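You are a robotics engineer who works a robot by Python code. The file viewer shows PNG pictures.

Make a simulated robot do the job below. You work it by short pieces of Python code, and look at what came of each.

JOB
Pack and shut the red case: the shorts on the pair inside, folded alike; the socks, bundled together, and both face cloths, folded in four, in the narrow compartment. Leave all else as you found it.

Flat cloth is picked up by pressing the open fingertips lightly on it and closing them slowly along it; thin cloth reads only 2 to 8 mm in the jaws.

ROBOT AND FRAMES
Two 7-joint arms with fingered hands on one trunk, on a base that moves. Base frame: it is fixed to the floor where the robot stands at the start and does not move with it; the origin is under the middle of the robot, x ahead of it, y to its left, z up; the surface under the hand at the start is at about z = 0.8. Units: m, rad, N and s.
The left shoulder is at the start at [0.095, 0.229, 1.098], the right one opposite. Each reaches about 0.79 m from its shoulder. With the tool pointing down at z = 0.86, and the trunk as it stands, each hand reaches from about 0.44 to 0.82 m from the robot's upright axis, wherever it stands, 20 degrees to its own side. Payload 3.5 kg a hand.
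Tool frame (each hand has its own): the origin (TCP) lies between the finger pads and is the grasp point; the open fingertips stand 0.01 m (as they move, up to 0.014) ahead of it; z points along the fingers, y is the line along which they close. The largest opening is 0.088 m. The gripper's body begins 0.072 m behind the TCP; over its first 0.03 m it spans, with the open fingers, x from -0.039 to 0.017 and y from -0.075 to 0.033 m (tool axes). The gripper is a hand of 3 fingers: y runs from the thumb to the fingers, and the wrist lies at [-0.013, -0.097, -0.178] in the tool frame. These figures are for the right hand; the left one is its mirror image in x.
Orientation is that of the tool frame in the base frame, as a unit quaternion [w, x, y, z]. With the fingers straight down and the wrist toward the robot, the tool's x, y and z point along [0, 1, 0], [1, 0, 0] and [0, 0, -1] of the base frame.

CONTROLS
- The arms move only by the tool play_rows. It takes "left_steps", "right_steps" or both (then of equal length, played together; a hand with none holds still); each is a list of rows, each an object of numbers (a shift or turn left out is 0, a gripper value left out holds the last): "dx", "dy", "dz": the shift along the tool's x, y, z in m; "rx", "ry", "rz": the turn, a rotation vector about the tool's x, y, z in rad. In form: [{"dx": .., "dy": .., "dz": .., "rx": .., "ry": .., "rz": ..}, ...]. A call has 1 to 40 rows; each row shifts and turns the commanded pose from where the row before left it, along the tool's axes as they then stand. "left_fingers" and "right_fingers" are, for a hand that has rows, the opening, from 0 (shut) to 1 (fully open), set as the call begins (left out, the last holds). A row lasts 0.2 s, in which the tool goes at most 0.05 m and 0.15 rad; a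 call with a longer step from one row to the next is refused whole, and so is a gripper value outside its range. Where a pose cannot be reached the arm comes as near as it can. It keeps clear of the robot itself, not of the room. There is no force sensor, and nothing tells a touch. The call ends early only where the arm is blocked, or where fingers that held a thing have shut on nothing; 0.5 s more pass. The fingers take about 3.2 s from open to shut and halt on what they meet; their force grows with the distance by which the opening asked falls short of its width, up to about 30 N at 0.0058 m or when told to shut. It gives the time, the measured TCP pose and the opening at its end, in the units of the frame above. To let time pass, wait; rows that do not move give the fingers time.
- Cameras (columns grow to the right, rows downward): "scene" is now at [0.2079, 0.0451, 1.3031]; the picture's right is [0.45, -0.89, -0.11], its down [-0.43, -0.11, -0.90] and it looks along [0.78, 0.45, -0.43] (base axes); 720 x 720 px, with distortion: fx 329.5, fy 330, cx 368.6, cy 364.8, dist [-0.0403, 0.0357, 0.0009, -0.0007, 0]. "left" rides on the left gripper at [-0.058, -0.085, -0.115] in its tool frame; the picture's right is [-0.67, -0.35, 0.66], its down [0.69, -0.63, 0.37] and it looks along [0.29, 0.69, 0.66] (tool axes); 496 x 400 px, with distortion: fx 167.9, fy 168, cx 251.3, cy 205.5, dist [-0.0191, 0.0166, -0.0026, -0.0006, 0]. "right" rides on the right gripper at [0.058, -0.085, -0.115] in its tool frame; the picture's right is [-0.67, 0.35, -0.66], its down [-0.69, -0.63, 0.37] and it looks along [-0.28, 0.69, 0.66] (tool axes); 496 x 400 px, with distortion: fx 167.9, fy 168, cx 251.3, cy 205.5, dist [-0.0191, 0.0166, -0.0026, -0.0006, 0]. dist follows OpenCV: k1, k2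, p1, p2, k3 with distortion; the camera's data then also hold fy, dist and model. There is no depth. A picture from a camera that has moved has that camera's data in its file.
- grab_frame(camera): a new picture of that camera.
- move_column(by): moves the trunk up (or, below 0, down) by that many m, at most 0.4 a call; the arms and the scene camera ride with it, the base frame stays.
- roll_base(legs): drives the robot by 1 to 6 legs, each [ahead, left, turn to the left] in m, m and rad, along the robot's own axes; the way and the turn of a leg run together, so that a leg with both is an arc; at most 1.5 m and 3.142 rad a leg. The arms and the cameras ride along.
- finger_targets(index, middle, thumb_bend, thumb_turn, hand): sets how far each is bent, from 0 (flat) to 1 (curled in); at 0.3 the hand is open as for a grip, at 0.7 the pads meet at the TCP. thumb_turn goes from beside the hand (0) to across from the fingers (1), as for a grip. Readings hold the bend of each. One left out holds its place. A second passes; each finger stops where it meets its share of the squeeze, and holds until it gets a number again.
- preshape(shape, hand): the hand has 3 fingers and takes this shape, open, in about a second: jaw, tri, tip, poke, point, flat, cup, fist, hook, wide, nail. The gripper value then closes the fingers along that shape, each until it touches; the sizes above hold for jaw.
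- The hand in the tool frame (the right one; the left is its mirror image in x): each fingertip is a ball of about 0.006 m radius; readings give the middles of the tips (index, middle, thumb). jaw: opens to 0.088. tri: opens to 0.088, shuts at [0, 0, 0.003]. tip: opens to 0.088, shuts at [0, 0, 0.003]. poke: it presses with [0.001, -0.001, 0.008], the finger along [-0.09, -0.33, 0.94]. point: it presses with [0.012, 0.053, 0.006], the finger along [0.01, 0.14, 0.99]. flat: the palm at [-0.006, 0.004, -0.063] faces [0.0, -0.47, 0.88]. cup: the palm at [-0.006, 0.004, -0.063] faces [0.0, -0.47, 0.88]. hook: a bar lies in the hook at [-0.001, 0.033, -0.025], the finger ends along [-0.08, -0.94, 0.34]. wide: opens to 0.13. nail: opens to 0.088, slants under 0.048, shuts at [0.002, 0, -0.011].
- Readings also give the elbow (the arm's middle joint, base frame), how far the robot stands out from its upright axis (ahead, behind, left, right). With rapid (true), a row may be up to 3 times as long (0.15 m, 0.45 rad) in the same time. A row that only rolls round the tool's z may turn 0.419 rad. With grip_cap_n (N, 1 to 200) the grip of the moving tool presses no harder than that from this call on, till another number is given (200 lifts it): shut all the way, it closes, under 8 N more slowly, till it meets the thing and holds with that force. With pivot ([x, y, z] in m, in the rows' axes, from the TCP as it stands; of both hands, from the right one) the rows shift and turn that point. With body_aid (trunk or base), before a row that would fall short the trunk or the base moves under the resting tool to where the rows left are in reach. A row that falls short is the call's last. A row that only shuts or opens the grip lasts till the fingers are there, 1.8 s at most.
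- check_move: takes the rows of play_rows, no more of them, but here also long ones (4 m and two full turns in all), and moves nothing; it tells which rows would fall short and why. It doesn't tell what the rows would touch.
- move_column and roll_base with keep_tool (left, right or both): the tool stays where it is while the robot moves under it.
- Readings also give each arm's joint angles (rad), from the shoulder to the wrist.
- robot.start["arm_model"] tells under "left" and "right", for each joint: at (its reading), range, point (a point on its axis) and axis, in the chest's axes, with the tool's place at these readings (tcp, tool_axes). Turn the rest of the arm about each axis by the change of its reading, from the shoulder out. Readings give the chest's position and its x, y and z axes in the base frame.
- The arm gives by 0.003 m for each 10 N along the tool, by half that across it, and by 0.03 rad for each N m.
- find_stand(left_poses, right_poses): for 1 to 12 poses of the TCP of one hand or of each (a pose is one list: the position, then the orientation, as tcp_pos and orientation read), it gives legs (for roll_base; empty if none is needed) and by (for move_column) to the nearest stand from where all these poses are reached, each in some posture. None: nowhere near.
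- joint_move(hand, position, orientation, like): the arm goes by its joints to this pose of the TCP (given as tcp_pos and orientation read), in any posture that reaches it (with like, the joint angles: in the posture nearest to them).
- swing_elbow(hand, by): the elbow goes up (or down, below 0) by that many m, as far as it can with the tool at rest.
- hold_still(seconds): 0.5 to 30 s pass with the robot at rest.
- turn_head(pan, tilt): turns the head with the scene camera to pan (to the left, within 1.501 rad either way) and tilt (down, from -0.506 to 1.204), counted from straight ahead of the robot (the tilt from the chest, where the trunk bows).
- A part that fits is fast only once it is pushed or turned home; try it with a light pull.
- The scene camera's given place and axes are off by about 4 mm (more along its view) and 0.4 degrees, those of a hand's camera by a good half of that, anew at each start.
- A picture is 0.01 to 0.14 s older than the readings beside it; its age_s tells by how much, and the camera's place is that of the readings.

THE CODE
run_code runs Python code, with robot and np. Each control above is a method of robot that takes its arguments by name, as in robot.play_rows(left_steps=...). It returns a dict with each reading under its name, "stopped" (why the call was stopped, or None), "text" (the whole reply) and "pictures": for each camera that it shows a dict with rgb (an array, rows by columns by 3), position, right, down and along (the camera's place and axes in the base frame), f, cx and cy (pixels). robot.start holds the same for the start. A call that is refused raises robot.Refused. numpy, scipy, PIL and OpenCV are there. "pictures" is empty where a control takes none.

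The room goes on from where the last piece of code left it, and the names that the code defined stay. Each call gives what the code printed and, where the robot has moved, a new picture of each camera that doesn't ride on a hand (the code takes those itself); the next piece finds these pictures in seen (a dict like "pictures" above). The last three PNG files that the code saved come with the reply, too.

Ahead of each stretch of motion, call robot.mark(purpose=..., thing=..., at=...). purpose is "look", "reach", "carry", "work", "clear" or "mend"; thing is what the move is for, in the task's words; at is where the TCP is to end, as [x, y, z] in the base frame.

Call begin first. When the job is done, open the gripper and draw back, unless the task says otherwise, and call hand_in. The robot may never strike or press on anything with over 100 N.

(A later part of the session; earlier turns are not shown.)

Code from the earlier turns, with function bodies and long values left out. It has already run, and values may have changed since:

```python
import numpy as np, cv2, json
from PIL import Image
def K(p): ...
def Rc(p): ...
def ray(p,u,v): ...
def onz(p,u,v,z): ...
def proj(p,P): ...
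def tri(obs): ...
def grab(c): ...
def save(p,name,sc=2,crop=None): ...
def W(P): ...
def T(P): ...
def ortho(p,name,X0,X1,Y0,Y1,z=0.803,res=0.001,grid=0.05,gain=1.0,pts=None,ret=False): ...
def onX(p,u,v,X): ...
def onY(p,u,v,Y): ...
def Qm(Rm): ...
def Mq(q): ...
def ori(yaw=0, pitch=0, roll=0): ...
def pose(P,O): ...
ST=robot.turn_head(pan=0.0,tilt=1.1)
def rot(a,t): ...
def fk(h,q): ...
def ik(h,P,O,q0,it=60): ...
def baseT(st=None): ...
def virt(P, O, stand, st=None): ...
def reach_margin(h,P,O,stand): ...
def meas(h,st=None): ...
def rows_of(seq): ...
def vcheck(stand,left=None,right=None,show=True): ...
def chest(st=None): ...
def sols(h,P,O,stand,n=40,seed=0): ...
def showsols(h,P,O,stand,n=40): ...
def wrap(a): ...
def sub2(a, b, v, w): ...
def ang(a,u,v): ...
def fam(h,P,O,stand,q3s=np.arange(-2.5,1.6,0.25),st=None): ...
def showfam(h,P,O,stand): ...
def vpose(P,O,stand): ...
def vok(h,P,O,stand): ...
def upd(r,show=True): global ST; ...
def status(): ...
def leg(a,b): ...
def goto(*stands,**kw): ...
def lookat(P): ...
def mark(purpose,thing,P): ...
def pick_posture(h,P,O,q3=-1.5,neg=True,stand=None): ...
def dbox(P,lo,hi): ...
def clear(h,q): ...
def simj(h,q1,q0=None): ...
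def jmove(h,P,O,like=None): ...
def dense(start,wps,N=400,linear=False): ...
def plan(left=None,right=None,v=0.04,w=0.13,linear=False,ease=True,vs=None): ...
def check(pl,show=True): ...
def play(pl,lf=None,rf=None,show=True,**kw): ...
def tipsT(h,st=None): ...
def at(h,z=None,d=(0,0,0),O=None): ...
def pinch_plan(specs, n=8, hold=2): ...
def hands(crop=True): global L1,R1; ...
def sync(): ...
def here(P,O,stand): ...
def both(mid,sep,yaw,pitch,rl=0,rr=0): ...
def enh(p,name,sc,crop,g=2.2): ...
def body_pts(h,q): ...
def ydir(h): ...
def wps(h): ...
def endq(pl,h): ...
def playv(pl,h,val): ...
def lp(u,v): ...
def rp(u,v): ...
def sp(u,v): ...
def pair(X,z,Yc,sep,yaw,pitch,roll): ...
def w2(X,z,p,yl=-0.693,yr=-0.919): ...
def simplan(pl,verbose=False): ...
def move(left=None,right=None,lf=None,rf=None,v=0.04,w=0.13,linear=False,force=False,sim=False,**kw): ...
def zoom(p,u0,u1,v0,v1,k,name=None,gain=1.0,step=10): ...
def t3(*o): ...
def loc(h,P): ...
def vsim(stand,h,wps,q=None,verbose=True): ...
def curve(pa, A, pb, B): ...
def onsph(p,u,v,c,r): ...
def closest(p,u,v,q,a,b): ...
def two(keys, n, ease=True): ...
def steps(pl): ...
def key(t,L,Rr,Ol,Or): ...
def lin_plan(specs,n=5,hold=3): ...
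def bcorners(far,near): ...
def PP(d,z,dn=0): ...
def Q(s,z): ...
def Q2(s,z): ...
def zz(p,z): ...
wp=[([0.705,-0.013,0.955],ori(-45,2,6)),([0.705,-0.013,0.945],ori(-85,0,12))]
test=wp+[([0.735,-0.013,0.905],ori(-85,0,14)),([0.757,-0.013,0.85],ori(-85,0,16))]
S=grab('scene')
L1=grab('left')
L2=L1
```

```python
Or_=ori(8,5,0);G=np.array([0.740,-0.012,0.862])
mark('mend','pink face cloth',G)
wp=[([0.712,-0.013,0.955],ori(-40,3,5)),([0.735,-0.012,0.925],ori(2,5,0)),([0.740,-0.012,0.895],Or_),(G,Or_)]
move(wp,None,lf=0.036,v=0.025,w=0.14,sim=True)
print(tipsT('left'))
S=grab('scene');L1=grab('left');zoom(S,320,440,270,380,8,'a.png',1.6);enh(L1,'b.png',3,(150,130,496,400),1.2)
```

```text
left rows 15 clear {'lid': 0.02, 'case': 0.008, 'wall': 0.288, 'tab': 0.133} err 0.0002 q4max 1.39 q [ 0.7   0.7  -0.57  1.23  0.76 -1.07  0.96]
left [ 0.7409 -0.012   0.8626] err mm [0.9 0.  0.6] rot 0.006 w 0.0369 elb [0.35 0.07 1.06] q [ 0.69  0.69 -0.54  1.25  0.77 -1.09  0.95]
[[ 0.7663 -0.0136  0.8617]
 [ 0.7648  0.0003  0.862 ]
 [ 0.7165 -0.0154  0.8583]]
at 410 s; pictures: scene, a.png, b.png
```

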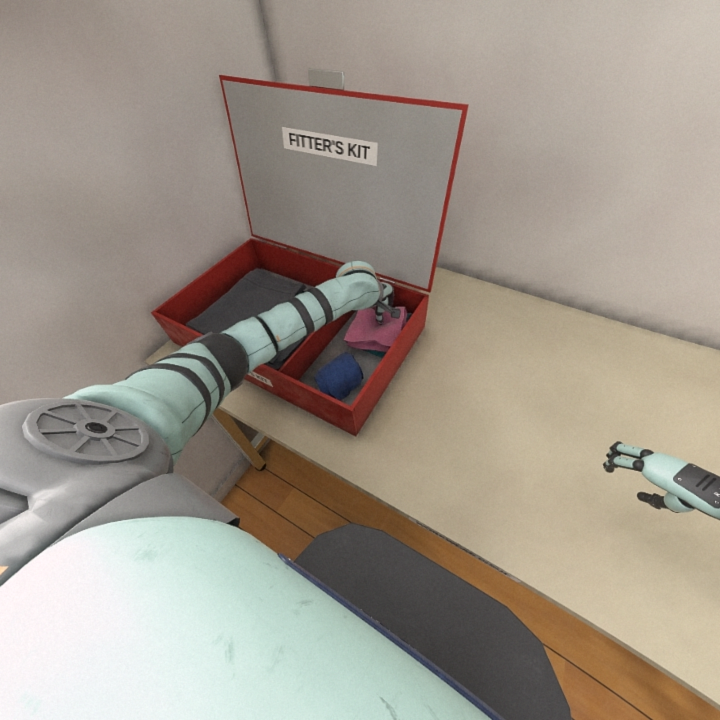

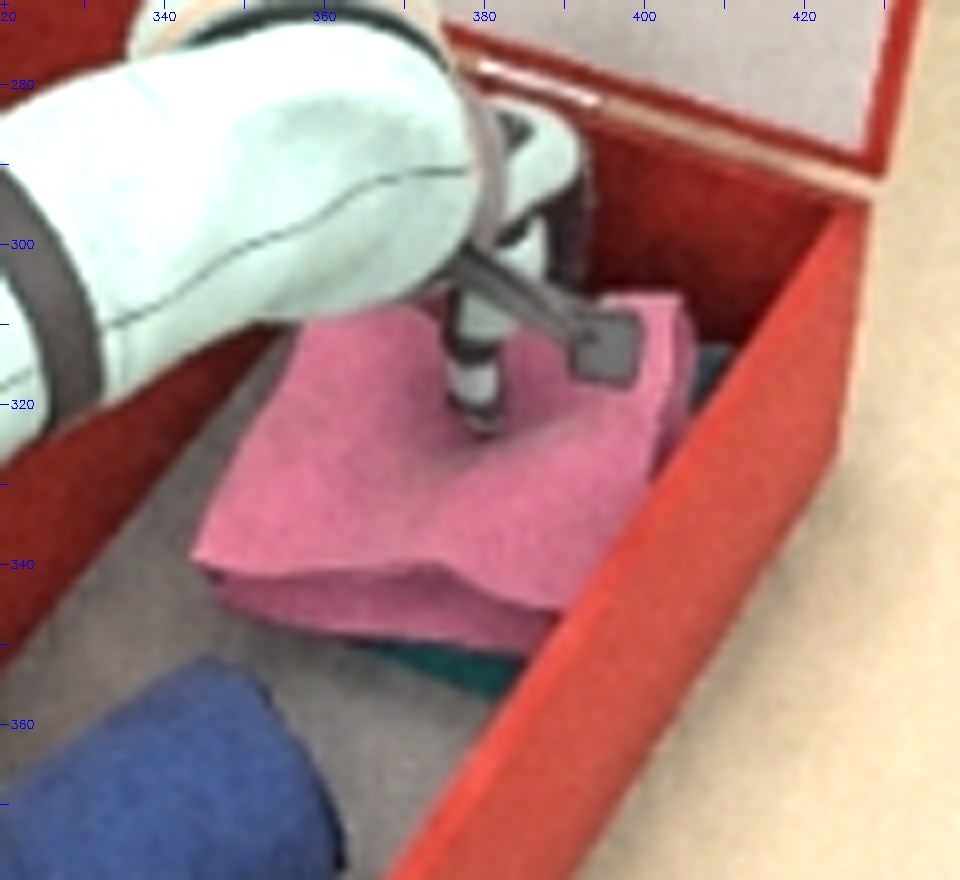

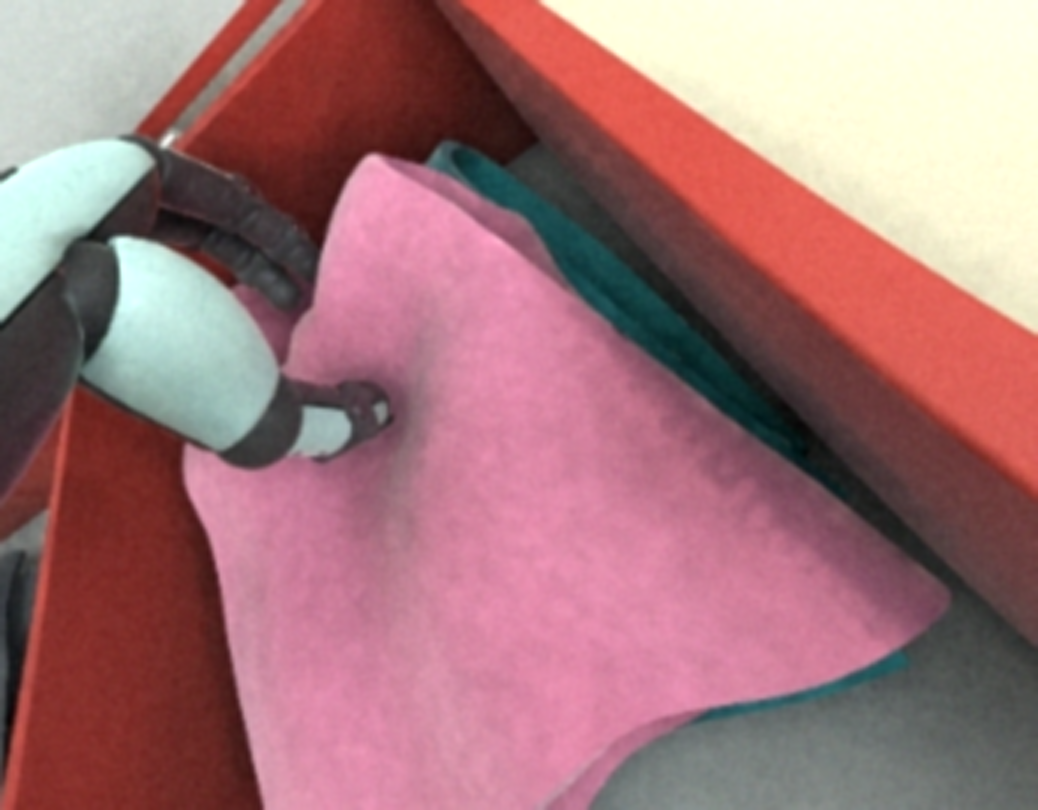

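```python
pl=lin_plan({'left':([0.739,-0.012,0.858],ori(8,0,0))},n=5,hold=3)
play(pl,lf=0.0,grip_cap_n=20);print(ST['left_fingertips'])
L1=grab('left');enh(L1,'c.png',3,(150,130,496,400),1.2)
wp=[([0.735,-0.012,0.89],ori(6,-2,0)),([0.71,-0.012,0.96],ori(0,-5,0)),([0.665,-0.012,1.03],ori(-5,-8,0))]
move(wp,None,v=0.022,w=0.1,sim=True);print(ST['left_fingertips'])
S=grab('scene');L1=grab('left');R1=grab('right');zoom(S,310,430,250,380,8,'a.png',1.5);zoom(R1,220,330,25,135,9,'b.png',1.2);None
```

```text
left [ 0.7395 -0.0123  0.859 ] err mm [ 0.5 -0.3  1. ] rot 0.003 w 0.0 elb [0.36 0.06 1.06] q [ 0.74  0.68 -0.55  1.18  0.87 -1.16  0.91]
[[-0.003, 0.0019, 0.0029], [0.0109, 0.002, 0.0049], [0.0015, -0.0145, 0.0035]]
left rows 10 clear {'lid': 0.033, 'case': 0.022, 'wall': 0.301, 'tab': 0.15} err 0.0 q4max 1.64 q [ 0.8   0.99 -0.43  1.64  1.52 -1.74  0.98]
left [ 0.6655 -0.0121  1.0302] err mm [ 0.5 -0.1  0.2] rot 0.005 w 0.0 elb [0.35 0.13 1.14] q [ 0.8   1.   -0.42  1.66  1.53 -1.75  1.  ]
[[-0.0037, 0.0017, 0.0037], [0.0092, 0.0021, 0.0037], [0.0002, -0.0146, 0.0038]]
at 415 s; pictures: scene, c.png, a.png, b.png
```

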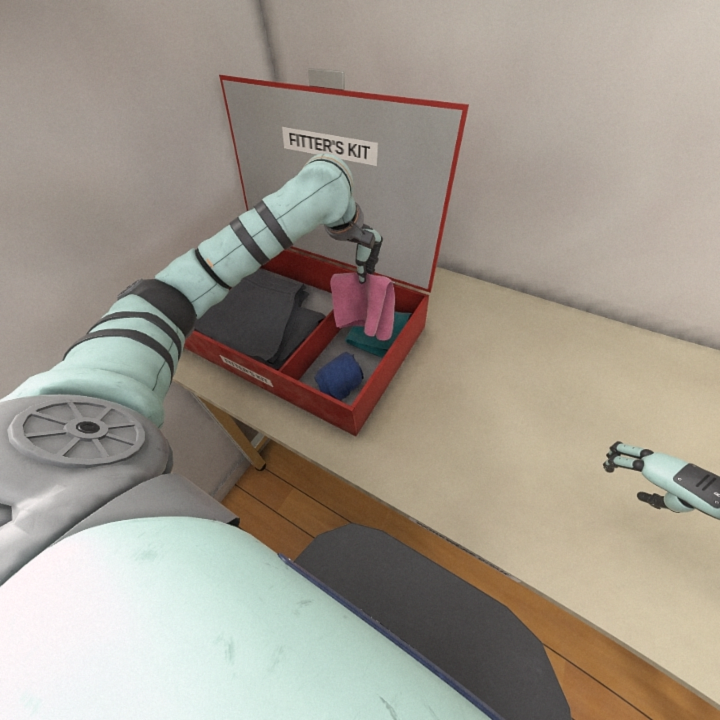

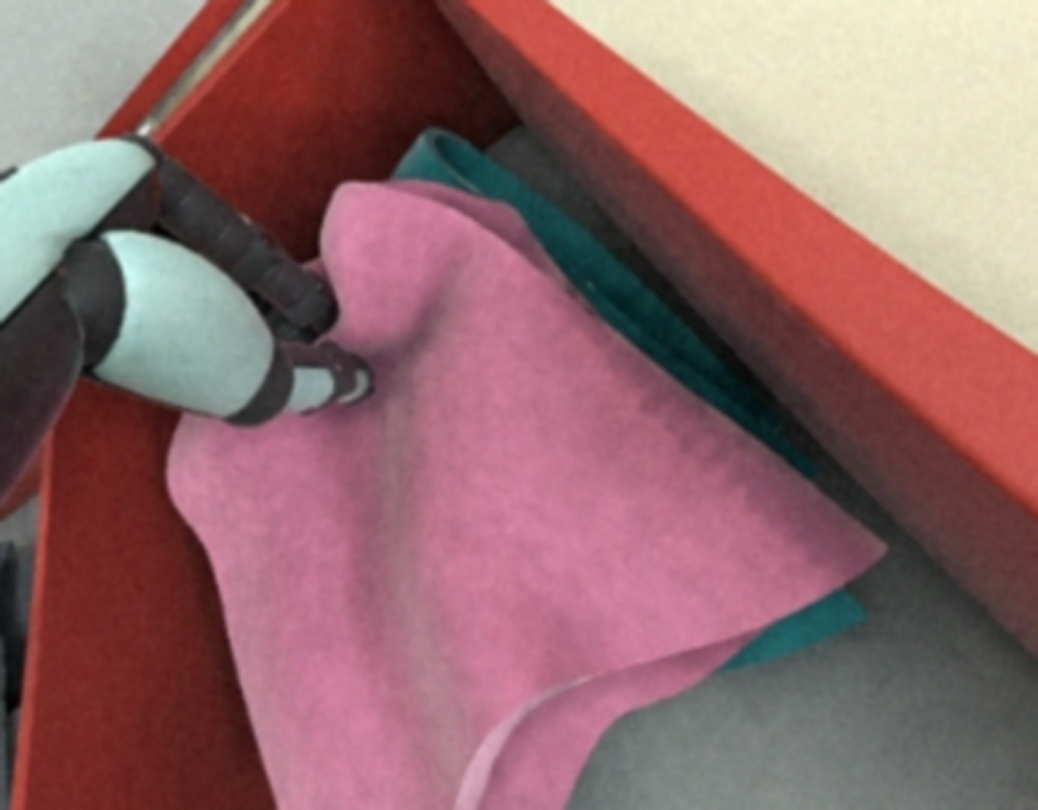

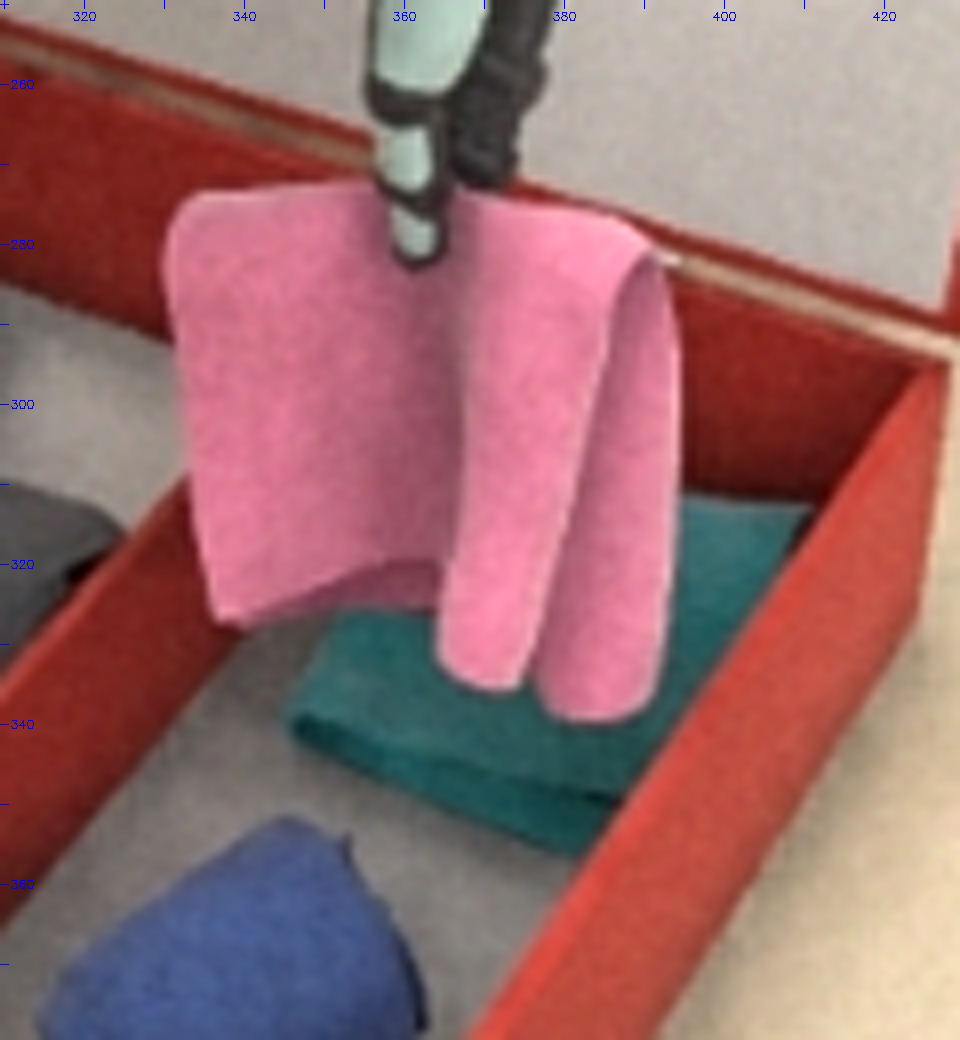

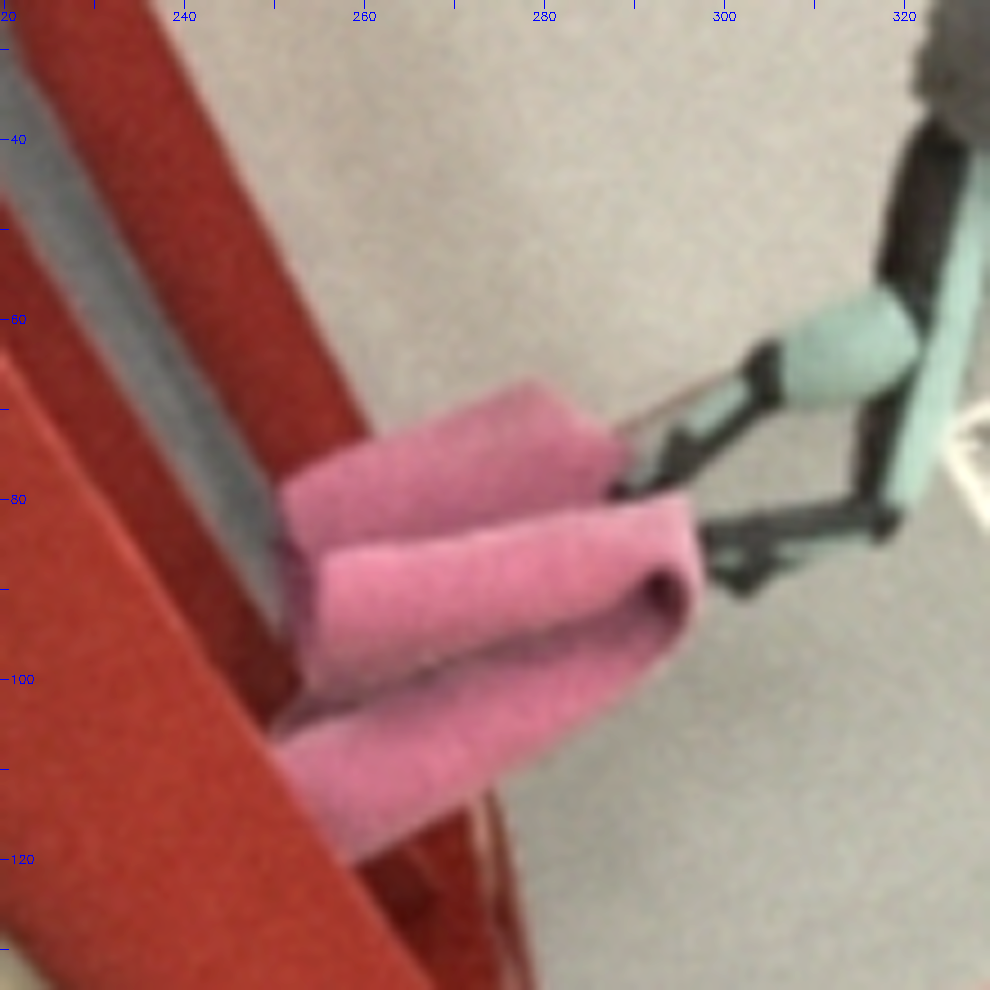

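```python
zoom(L1,200,420,170,380,5,'a.png',1.1)
print('top right bottom');loc('left',t3((S,371,335.5),(R1,254.5,93)))
print('top left bottom');loc('left',t3((S,337,327.5),(R1,250.5,78.5)))
print('fold right');loc('left',t3((S,391,281),(R1,297,88)))
print('lower half outer edge');curve(R1,[(290,101),(280,108),(270,114),(259,120)],S,[(391,281),(394.5,295),(394,310),(393,325),(391,337)])
for z in (0.89,0.90,0.91,0.92): print(z,T(onz(S,385,339.5,z)).round(3))
```

```text
top right bottom
[ 0.6069 -0.0484  0.9349] [0.0002, 0.0002]
   across -0.041 along y -0.055 dz -0.095
top left bottom
[0.5962 0.0284 0.9312] [0.0001, 0.0001]
   across 0.034 along y -0.073 dz -0.099
fold right
[ 0.6585 -0.0642  1.0411] [0.0018, 0.0018]
   across -0.053 along y -0.002 dz 0.011
lower half outer edge
(290, 101) [392.6 287.3] [ 0.68  -0.059  1.011] [0.0001, 0.0001]
(280, 108) [394.3 301.2] [ 0.678 -0.064  0.978] [0.0001, 0.0001]
(270, 114) [393.8 313.6] [ 0.676 -0.065  0.945] [0.0002, 0.0002]
(259, 120) [392.6 327.5] [ 0.672 -0.066  0.908] [0.0001, 0.0001]
0.89 [ 0.647 -0.06   0.89 ]
0.9 [ 0.639 -0.064  0.9  ]
0.91 [ 0.631 -0.069  0.91 ]
0.92 [ 0.623 -0.073  0.92 ]
at 415 s; pictures: a.png
```

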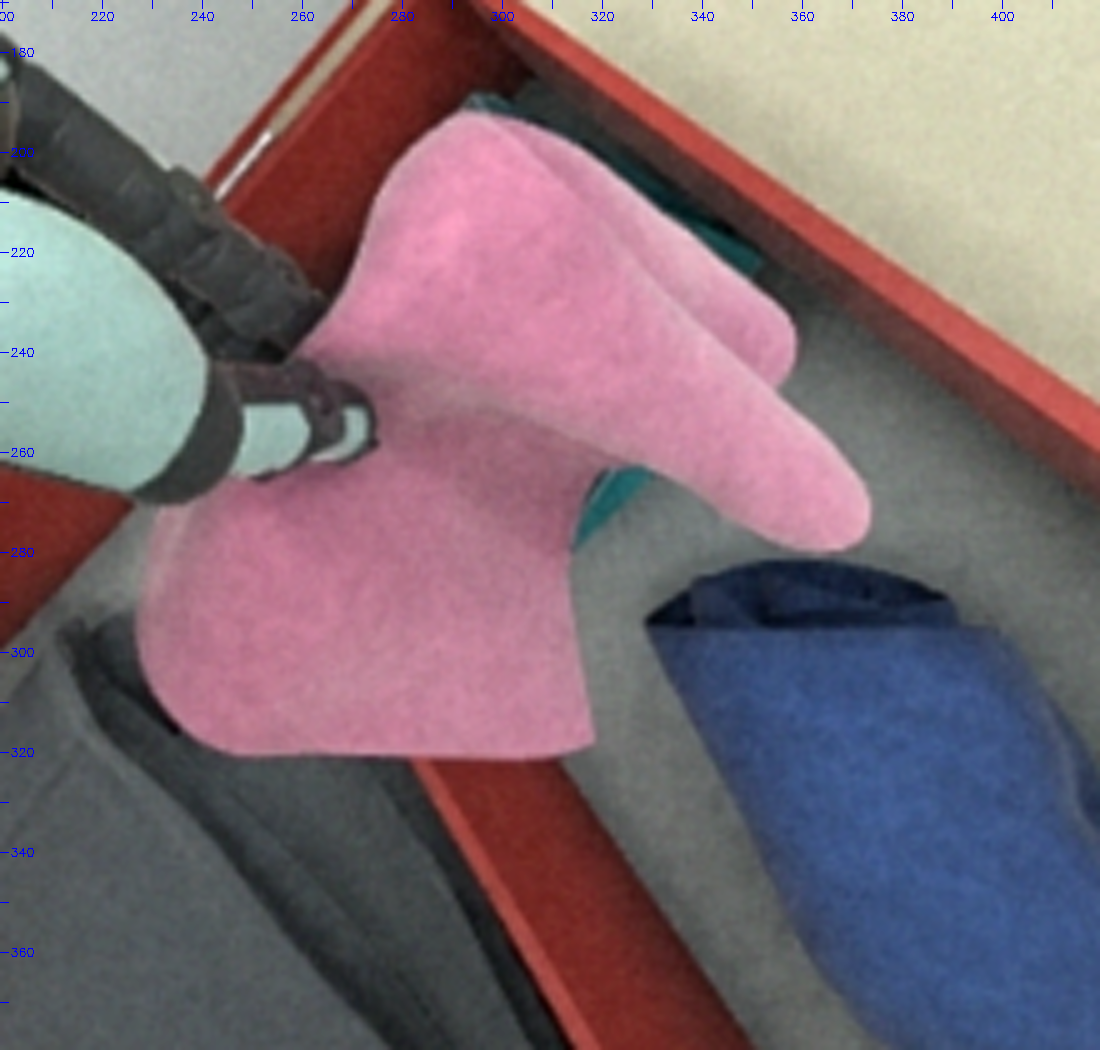

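```python
print('lower right');loc('left',t3((S,385,339.5),(L1,357,242)));print('fold left');loc('left',t3((S,331,279),(L1,228,292)))
mark('mend','pink face cloth',[0.744,-0.008,0.862])
wp=[([0.60,-0.008,1.008],ori(-11,-12,0)),([0.592,-0.008,0.985],ori(-12,-14,0)),([0.64,-0.008,0.962],ori(-12,-14,0)),([0.688,-0.008,0.93],ori(-12,-9,0)),([0.724,-0.008,0.892],ori(-12,-1,0)),([0.745,-0.008,0.862],ori(-12,6,0))]
move(wp,None,v=0.02,w=0.09,sim=True);print(ST['left_fingertips'])
S=grab('scene');L1=grab('left');zoom(S,320,440,270,380,8,'a.png',1.6);enh(L1,'b.png',3,(150,130,496,400),1.2)
```

```text
lower right
[ 0.628  -0.0676  0.912 ] [0.0022, 0.0022]
   across -0.059 along y -0.032 dz -0.118
fold left
[0.6686 0.0827 0.9872] [0.0015, 0.0015]
   across 0.095 along y -0.005 dz -0.043
left rows 16 clear {'lid': 0.031, 'case': 0.019, 'wall': 0.282, 'tab': 0.132} err 0.0002 q4max 1.85 q [ 0.68  0.67 -0.41  1.11  1.07 -0.93  0.24]
left [ 0.7454 -0.0084  0.8618] err mm [ 0.4 -0.4 -0.2] rot 0.004 w 0.0 elb [0.35 0.07 1.06] q [ 0.67  0.68 -0.42  1.14  1.07 -0.94  0.27]
[[-0.0043, 0.0029, 0.0038], [0.0089, 0.0029, 0.0055], [0.0001, -0.0122, 0.0047]]
at 419 s; pictures: scene, a.png, b.png
```

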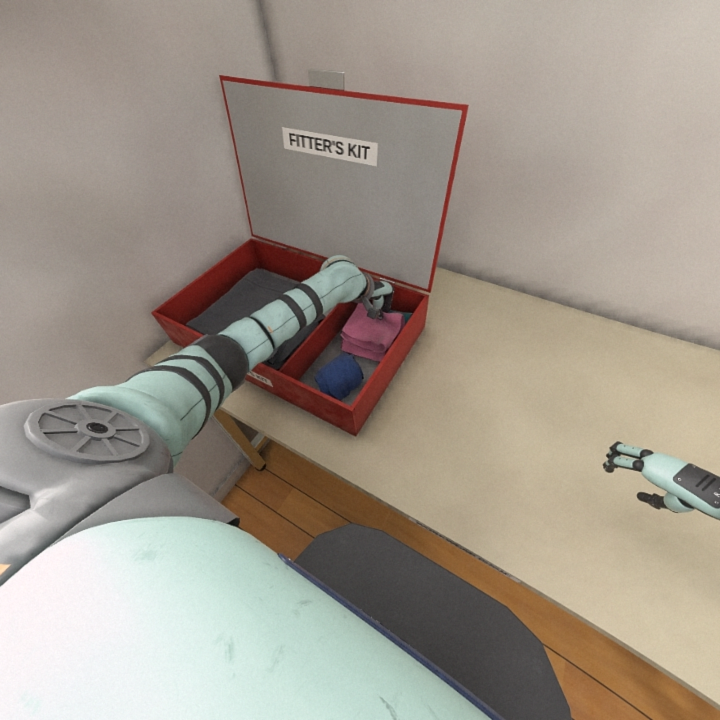

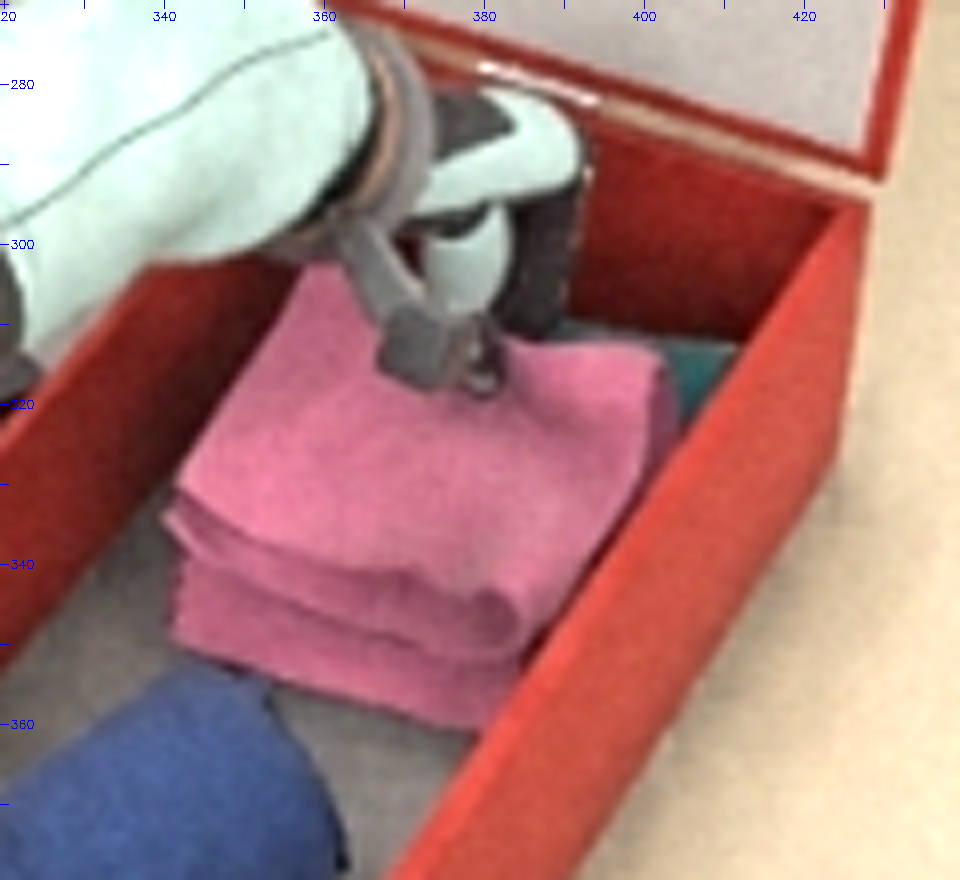

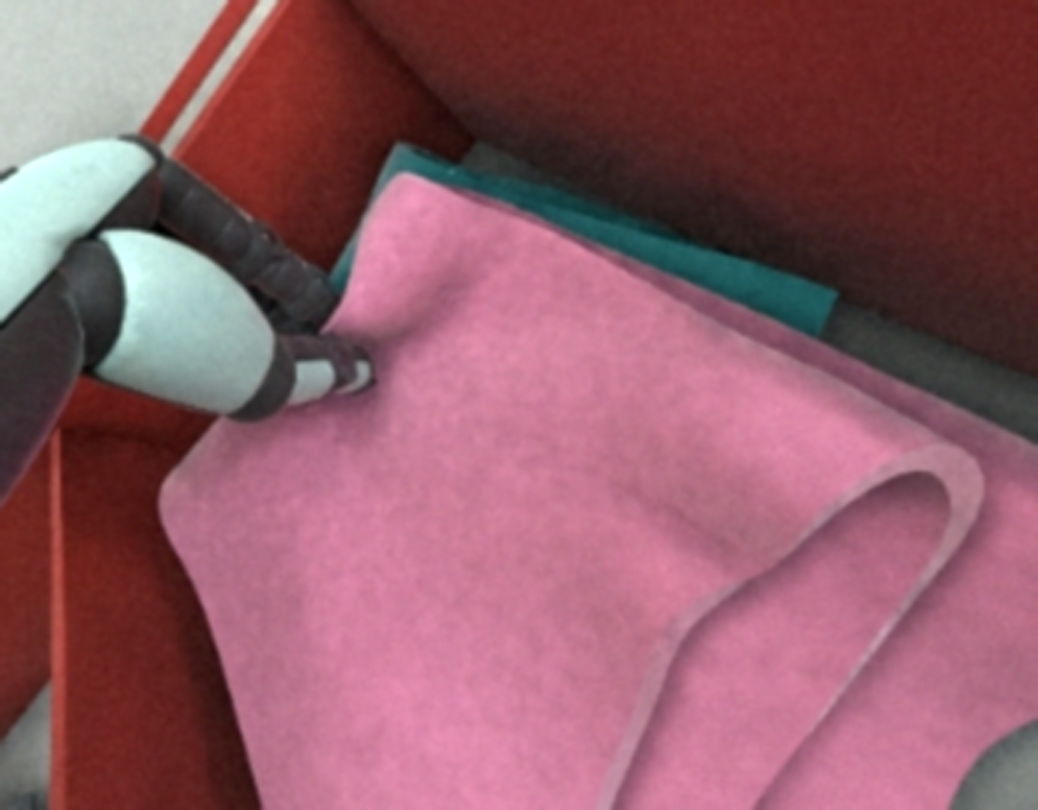

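```python
status()
S1=grab('scene'); L1=grab('left')
save(S1['rgb'],'s.png') if False else None
```

```text
t 418.7 base [ 0.119 -0.324 -0.034] trunk [-0.306, 0.148]
left [ 0.7454 -0.0084  0.8618] w 0.0 elbow [0.35 0.07 1.06] q [ 0.67  0.68 -0.42  1.14  1.07 -0.94  0.27]
right [ 0.5152 -0.5183  0.9575] w 0.0364 elbow [ 0.27 -0.84  1.2 ] q [ 0.72  1.4  -1.03  2.24  1.21 -0.55  0.1 ]
at 419 s; pictures: none, as the robot has not moved
```

```python
Image.fromarray(S1['rgb']).save('s.png')
hands(False)
print(tipsT('left'))
```

```text
[[ 0.7477 -0.0133  0.8583]
 [ 0.7506 -0.0004  0.8566]
 [ 0.734  -0.0059  0.8559]]
at 419 s; pictures: s.png, hands.png
```

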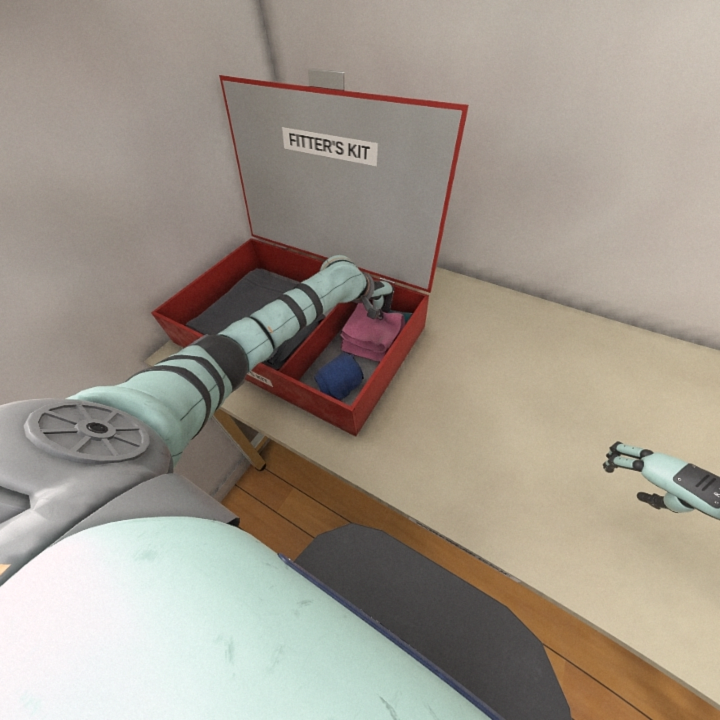

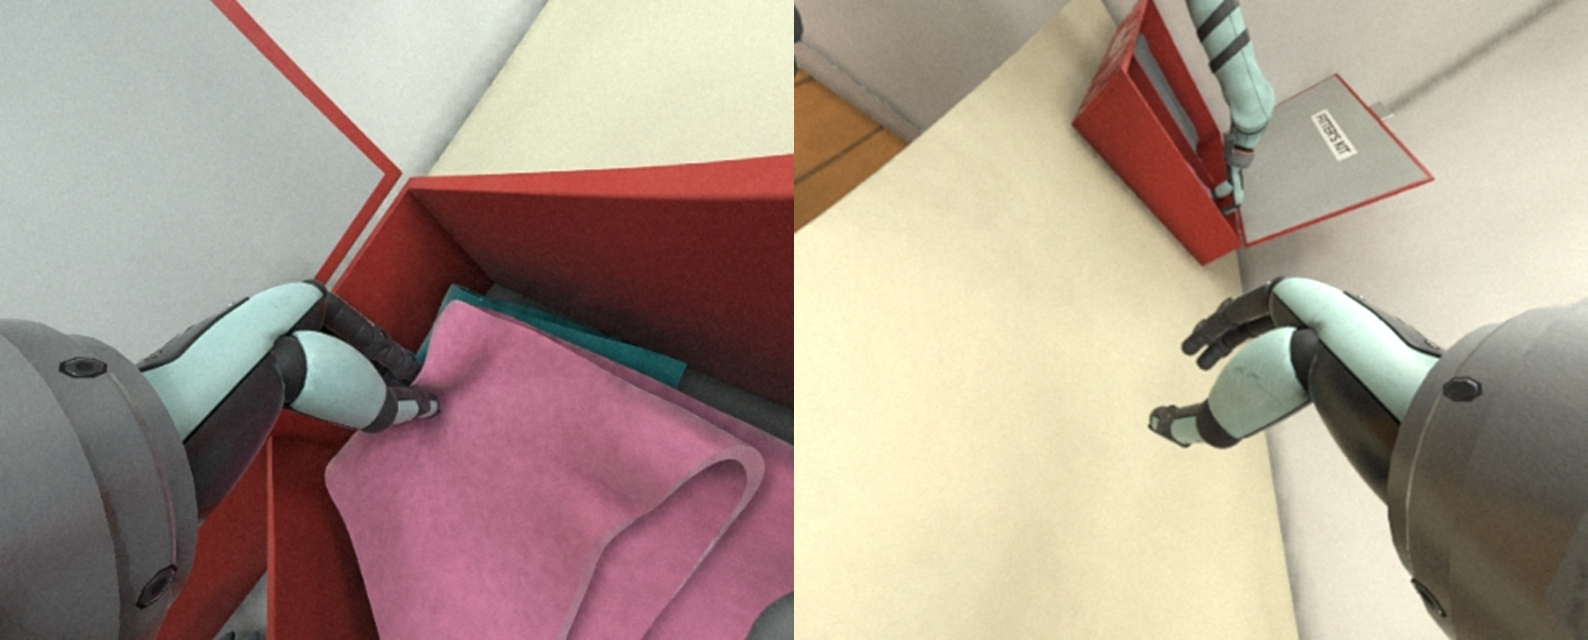

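```python
P=np.array([0.737,-0.007,0.863])
mark('clear','pink face cloth',P)
pl=lin_plan({'left':(P,ori(-12,7,0))},7,1)
play(pl,lf=0.043)
print(tipsT('left'))
hands(False)
S1=grab('scene'); zoom(S1,300,440,270,410,6,'z.png')
```

```text
left [ 0.7376 -0.0072  0.8635] err mm [ 0.6 -0.2  0.5] rot 0.008 w 0.0437 elb [0.34 0.08 1.05] q [ 0.64  0.7  -0.41  1.2   1.05 -0.94  0.29]
[[ 0.7635 -0.0172  0.8644]
 [ 0.7658 -0.0036  0.8638]
 [ 0.7105 -0.0014  0.8587]]
at 421 s; pictures: scene, hands.png, z.png
```

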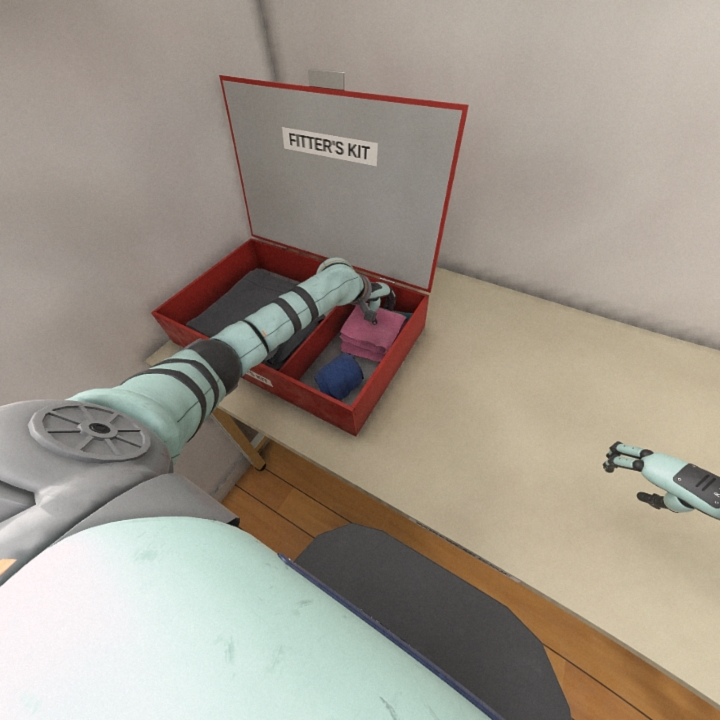

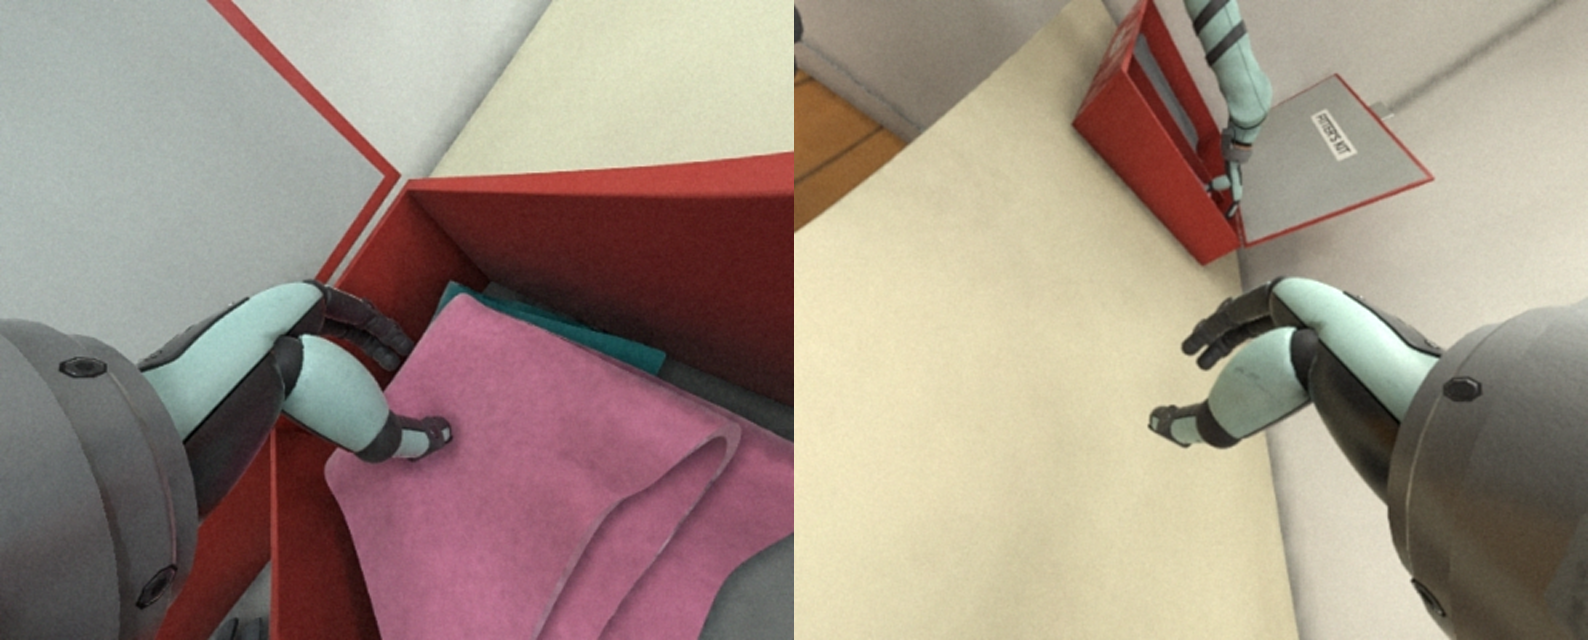

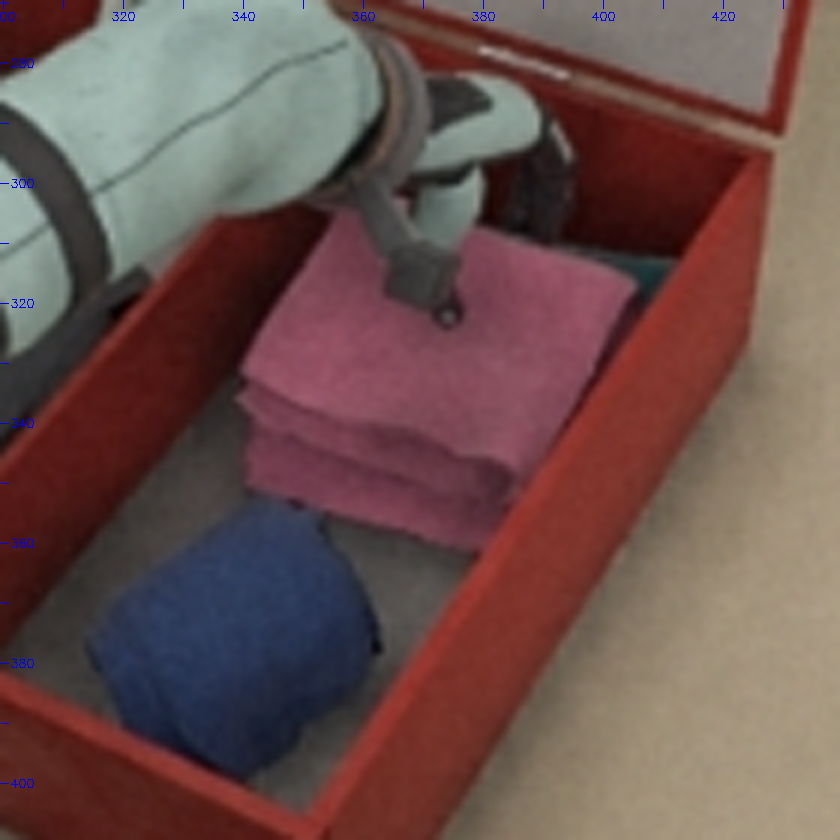

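```python
L0=L1;S0=S1
P=np.array([0.722,-0.007,0.96])
mark('clear','pink face cloth',P)
wps=[(np.array([0.736,-0.007,0.885]),ori(-12,7,0)),(np.array([0.733,-0.007,0.915]),ori(-12,7,0)),(P,ori(-12,7,0))]
move(wps,None,v=0.022,sim=True,force=True)
hands(False)
S1=grab('scene'); zoom(S1,300,440,270,410,6,'z.png')
```

```text
left rows 6 clear {'lid': 0.029, 'case': 0.018, 'wall': 0.298, 'tab': 0.143} err 0.0002 q4max 1.46 q [ 0.66  0.83 -0.36  1.46  1.17 -1.2   0.5 ]
left [ 0.7225 -0.0071  0.9607] err mm [ 0.5 -0.1  0.7] rot 0.007 w 0.0437 elb [0.34 0.11 1.08] q [ 0.66  0.84 -0.36  1.48  1.18 -1.22  0.52]
at 422 s; pictures: scene, hands.png, z.png
```

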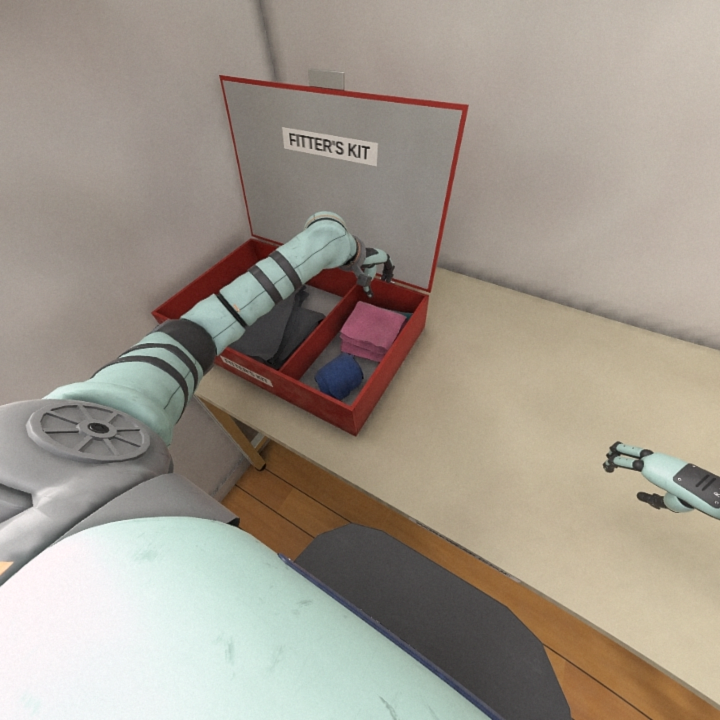

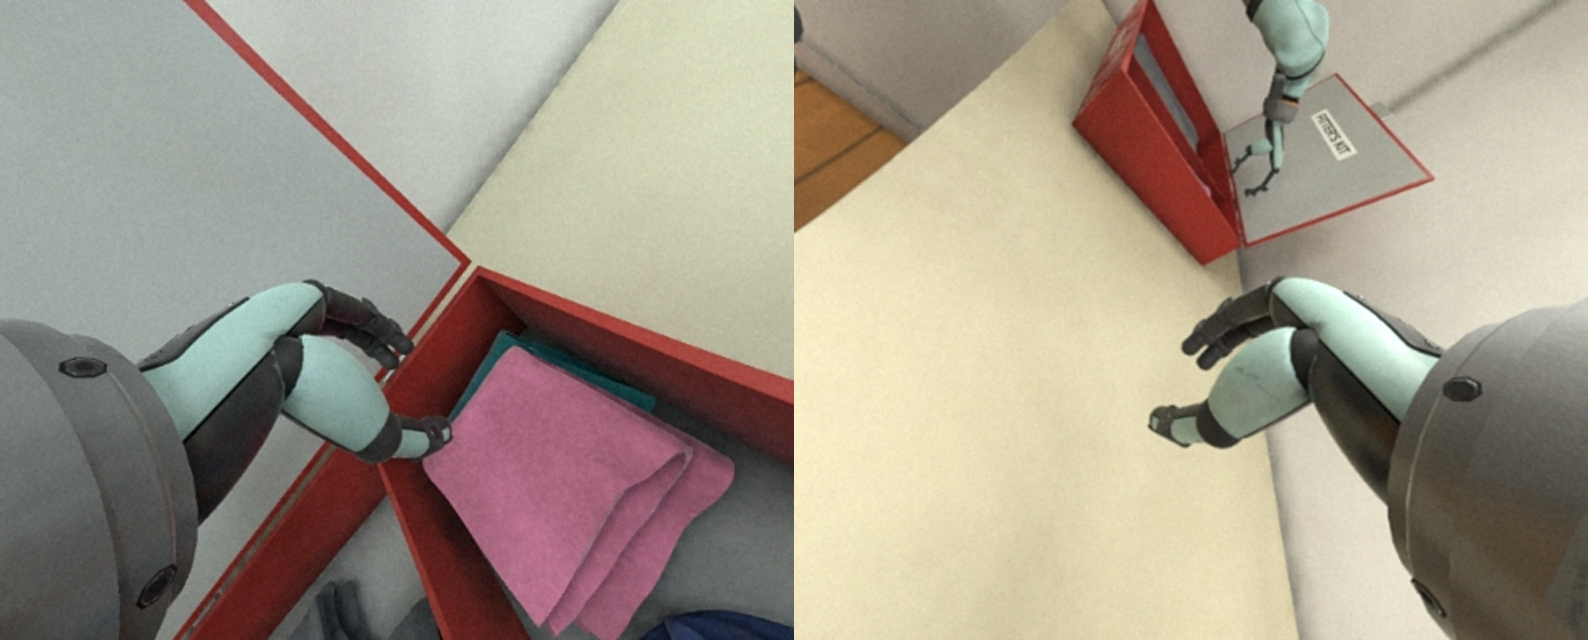

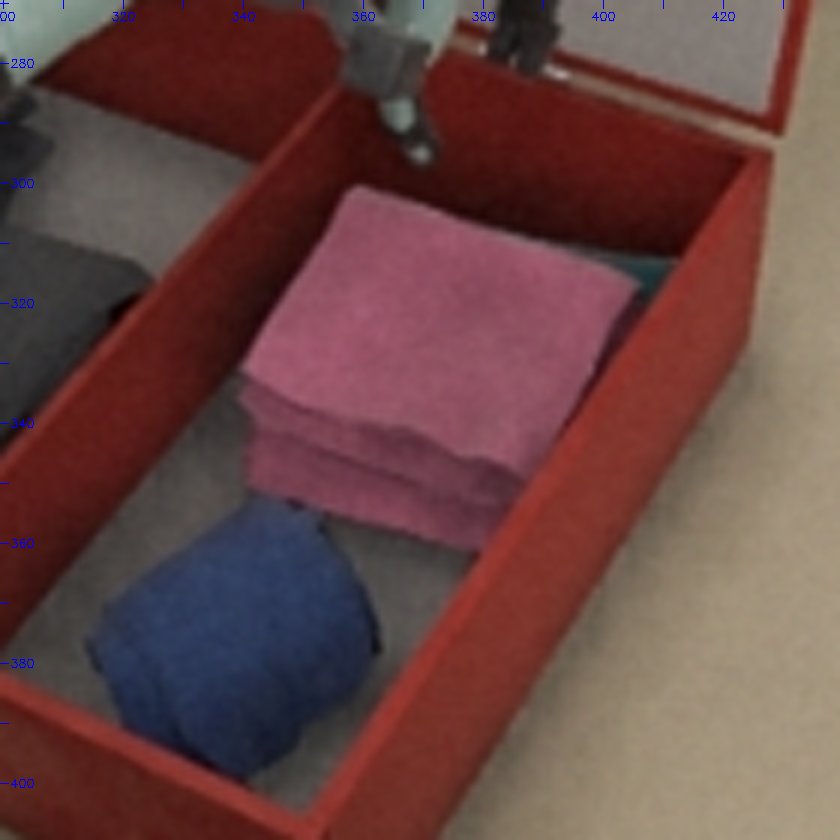

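```python
zoom(L1,250,480,190,400,4,'z1.png',1.2)
zoom(L0,190,496,160,400,3,'z0.png',1.2)
print('top back right');t3((L1,322.3,215.8),(S1,405.8,316.7));t3((L1,322.3,215.8),(L0,289,183))
print('top back left');t3((L1,264.6,287),(S1,358.7,300.5));t3((L1,264.6,287),(L0,203,292))
print('top front left');t3((L1,337.6,391),(S1,340,331.5))
print('top front right');t3((L1,431,281),(S1,387,348.7));t3((L1,431,281),(L0,461,267))
print('low front left');t3((L1,384,400),(S1,340.7,350.7))
for z in (0.812,0.82,0.83): print(z, T(onz(L1,458,289,z)).round(3), T(onz(S1,340.7,350.7,z)).round(3))
```

```text
top back right
[ 0.7456 -0.063   0.875 ] [0.0023, 0.0023]
[ 0.7549 -0.0635  0.8578] [0.0001, 0.0001]
top back left
[0.728  0.0519 0.8936] [0.0031, 0.0031]
[0.7362 0.059  0.8773] [0.0033, 0.0033]
top front left
[0.6307 0.0478 0.8771] [0.0013, 0.0013]
top front right
[ 0.6393 -0.0671  0.8703] [0.0023, 0.0023]
[ 0.6394 -0.0664  0.8598] [0.0003, 0.0003]
low front left
[0.6141 0.0392 0.8298] [0.0027, 0.0027]
0.812 [ 0.631 -0.078  0.812] [0.626 0.052 0.812]
0.82 [ 0.63  -0.077  0.82 ] [0.62  0.047 0.82 ]
0.83 [ 0.63  -0.076  0.83 ] [0.614 0.042 0.83 ]
at 422 s; pictures: z1.png, z0.png
```

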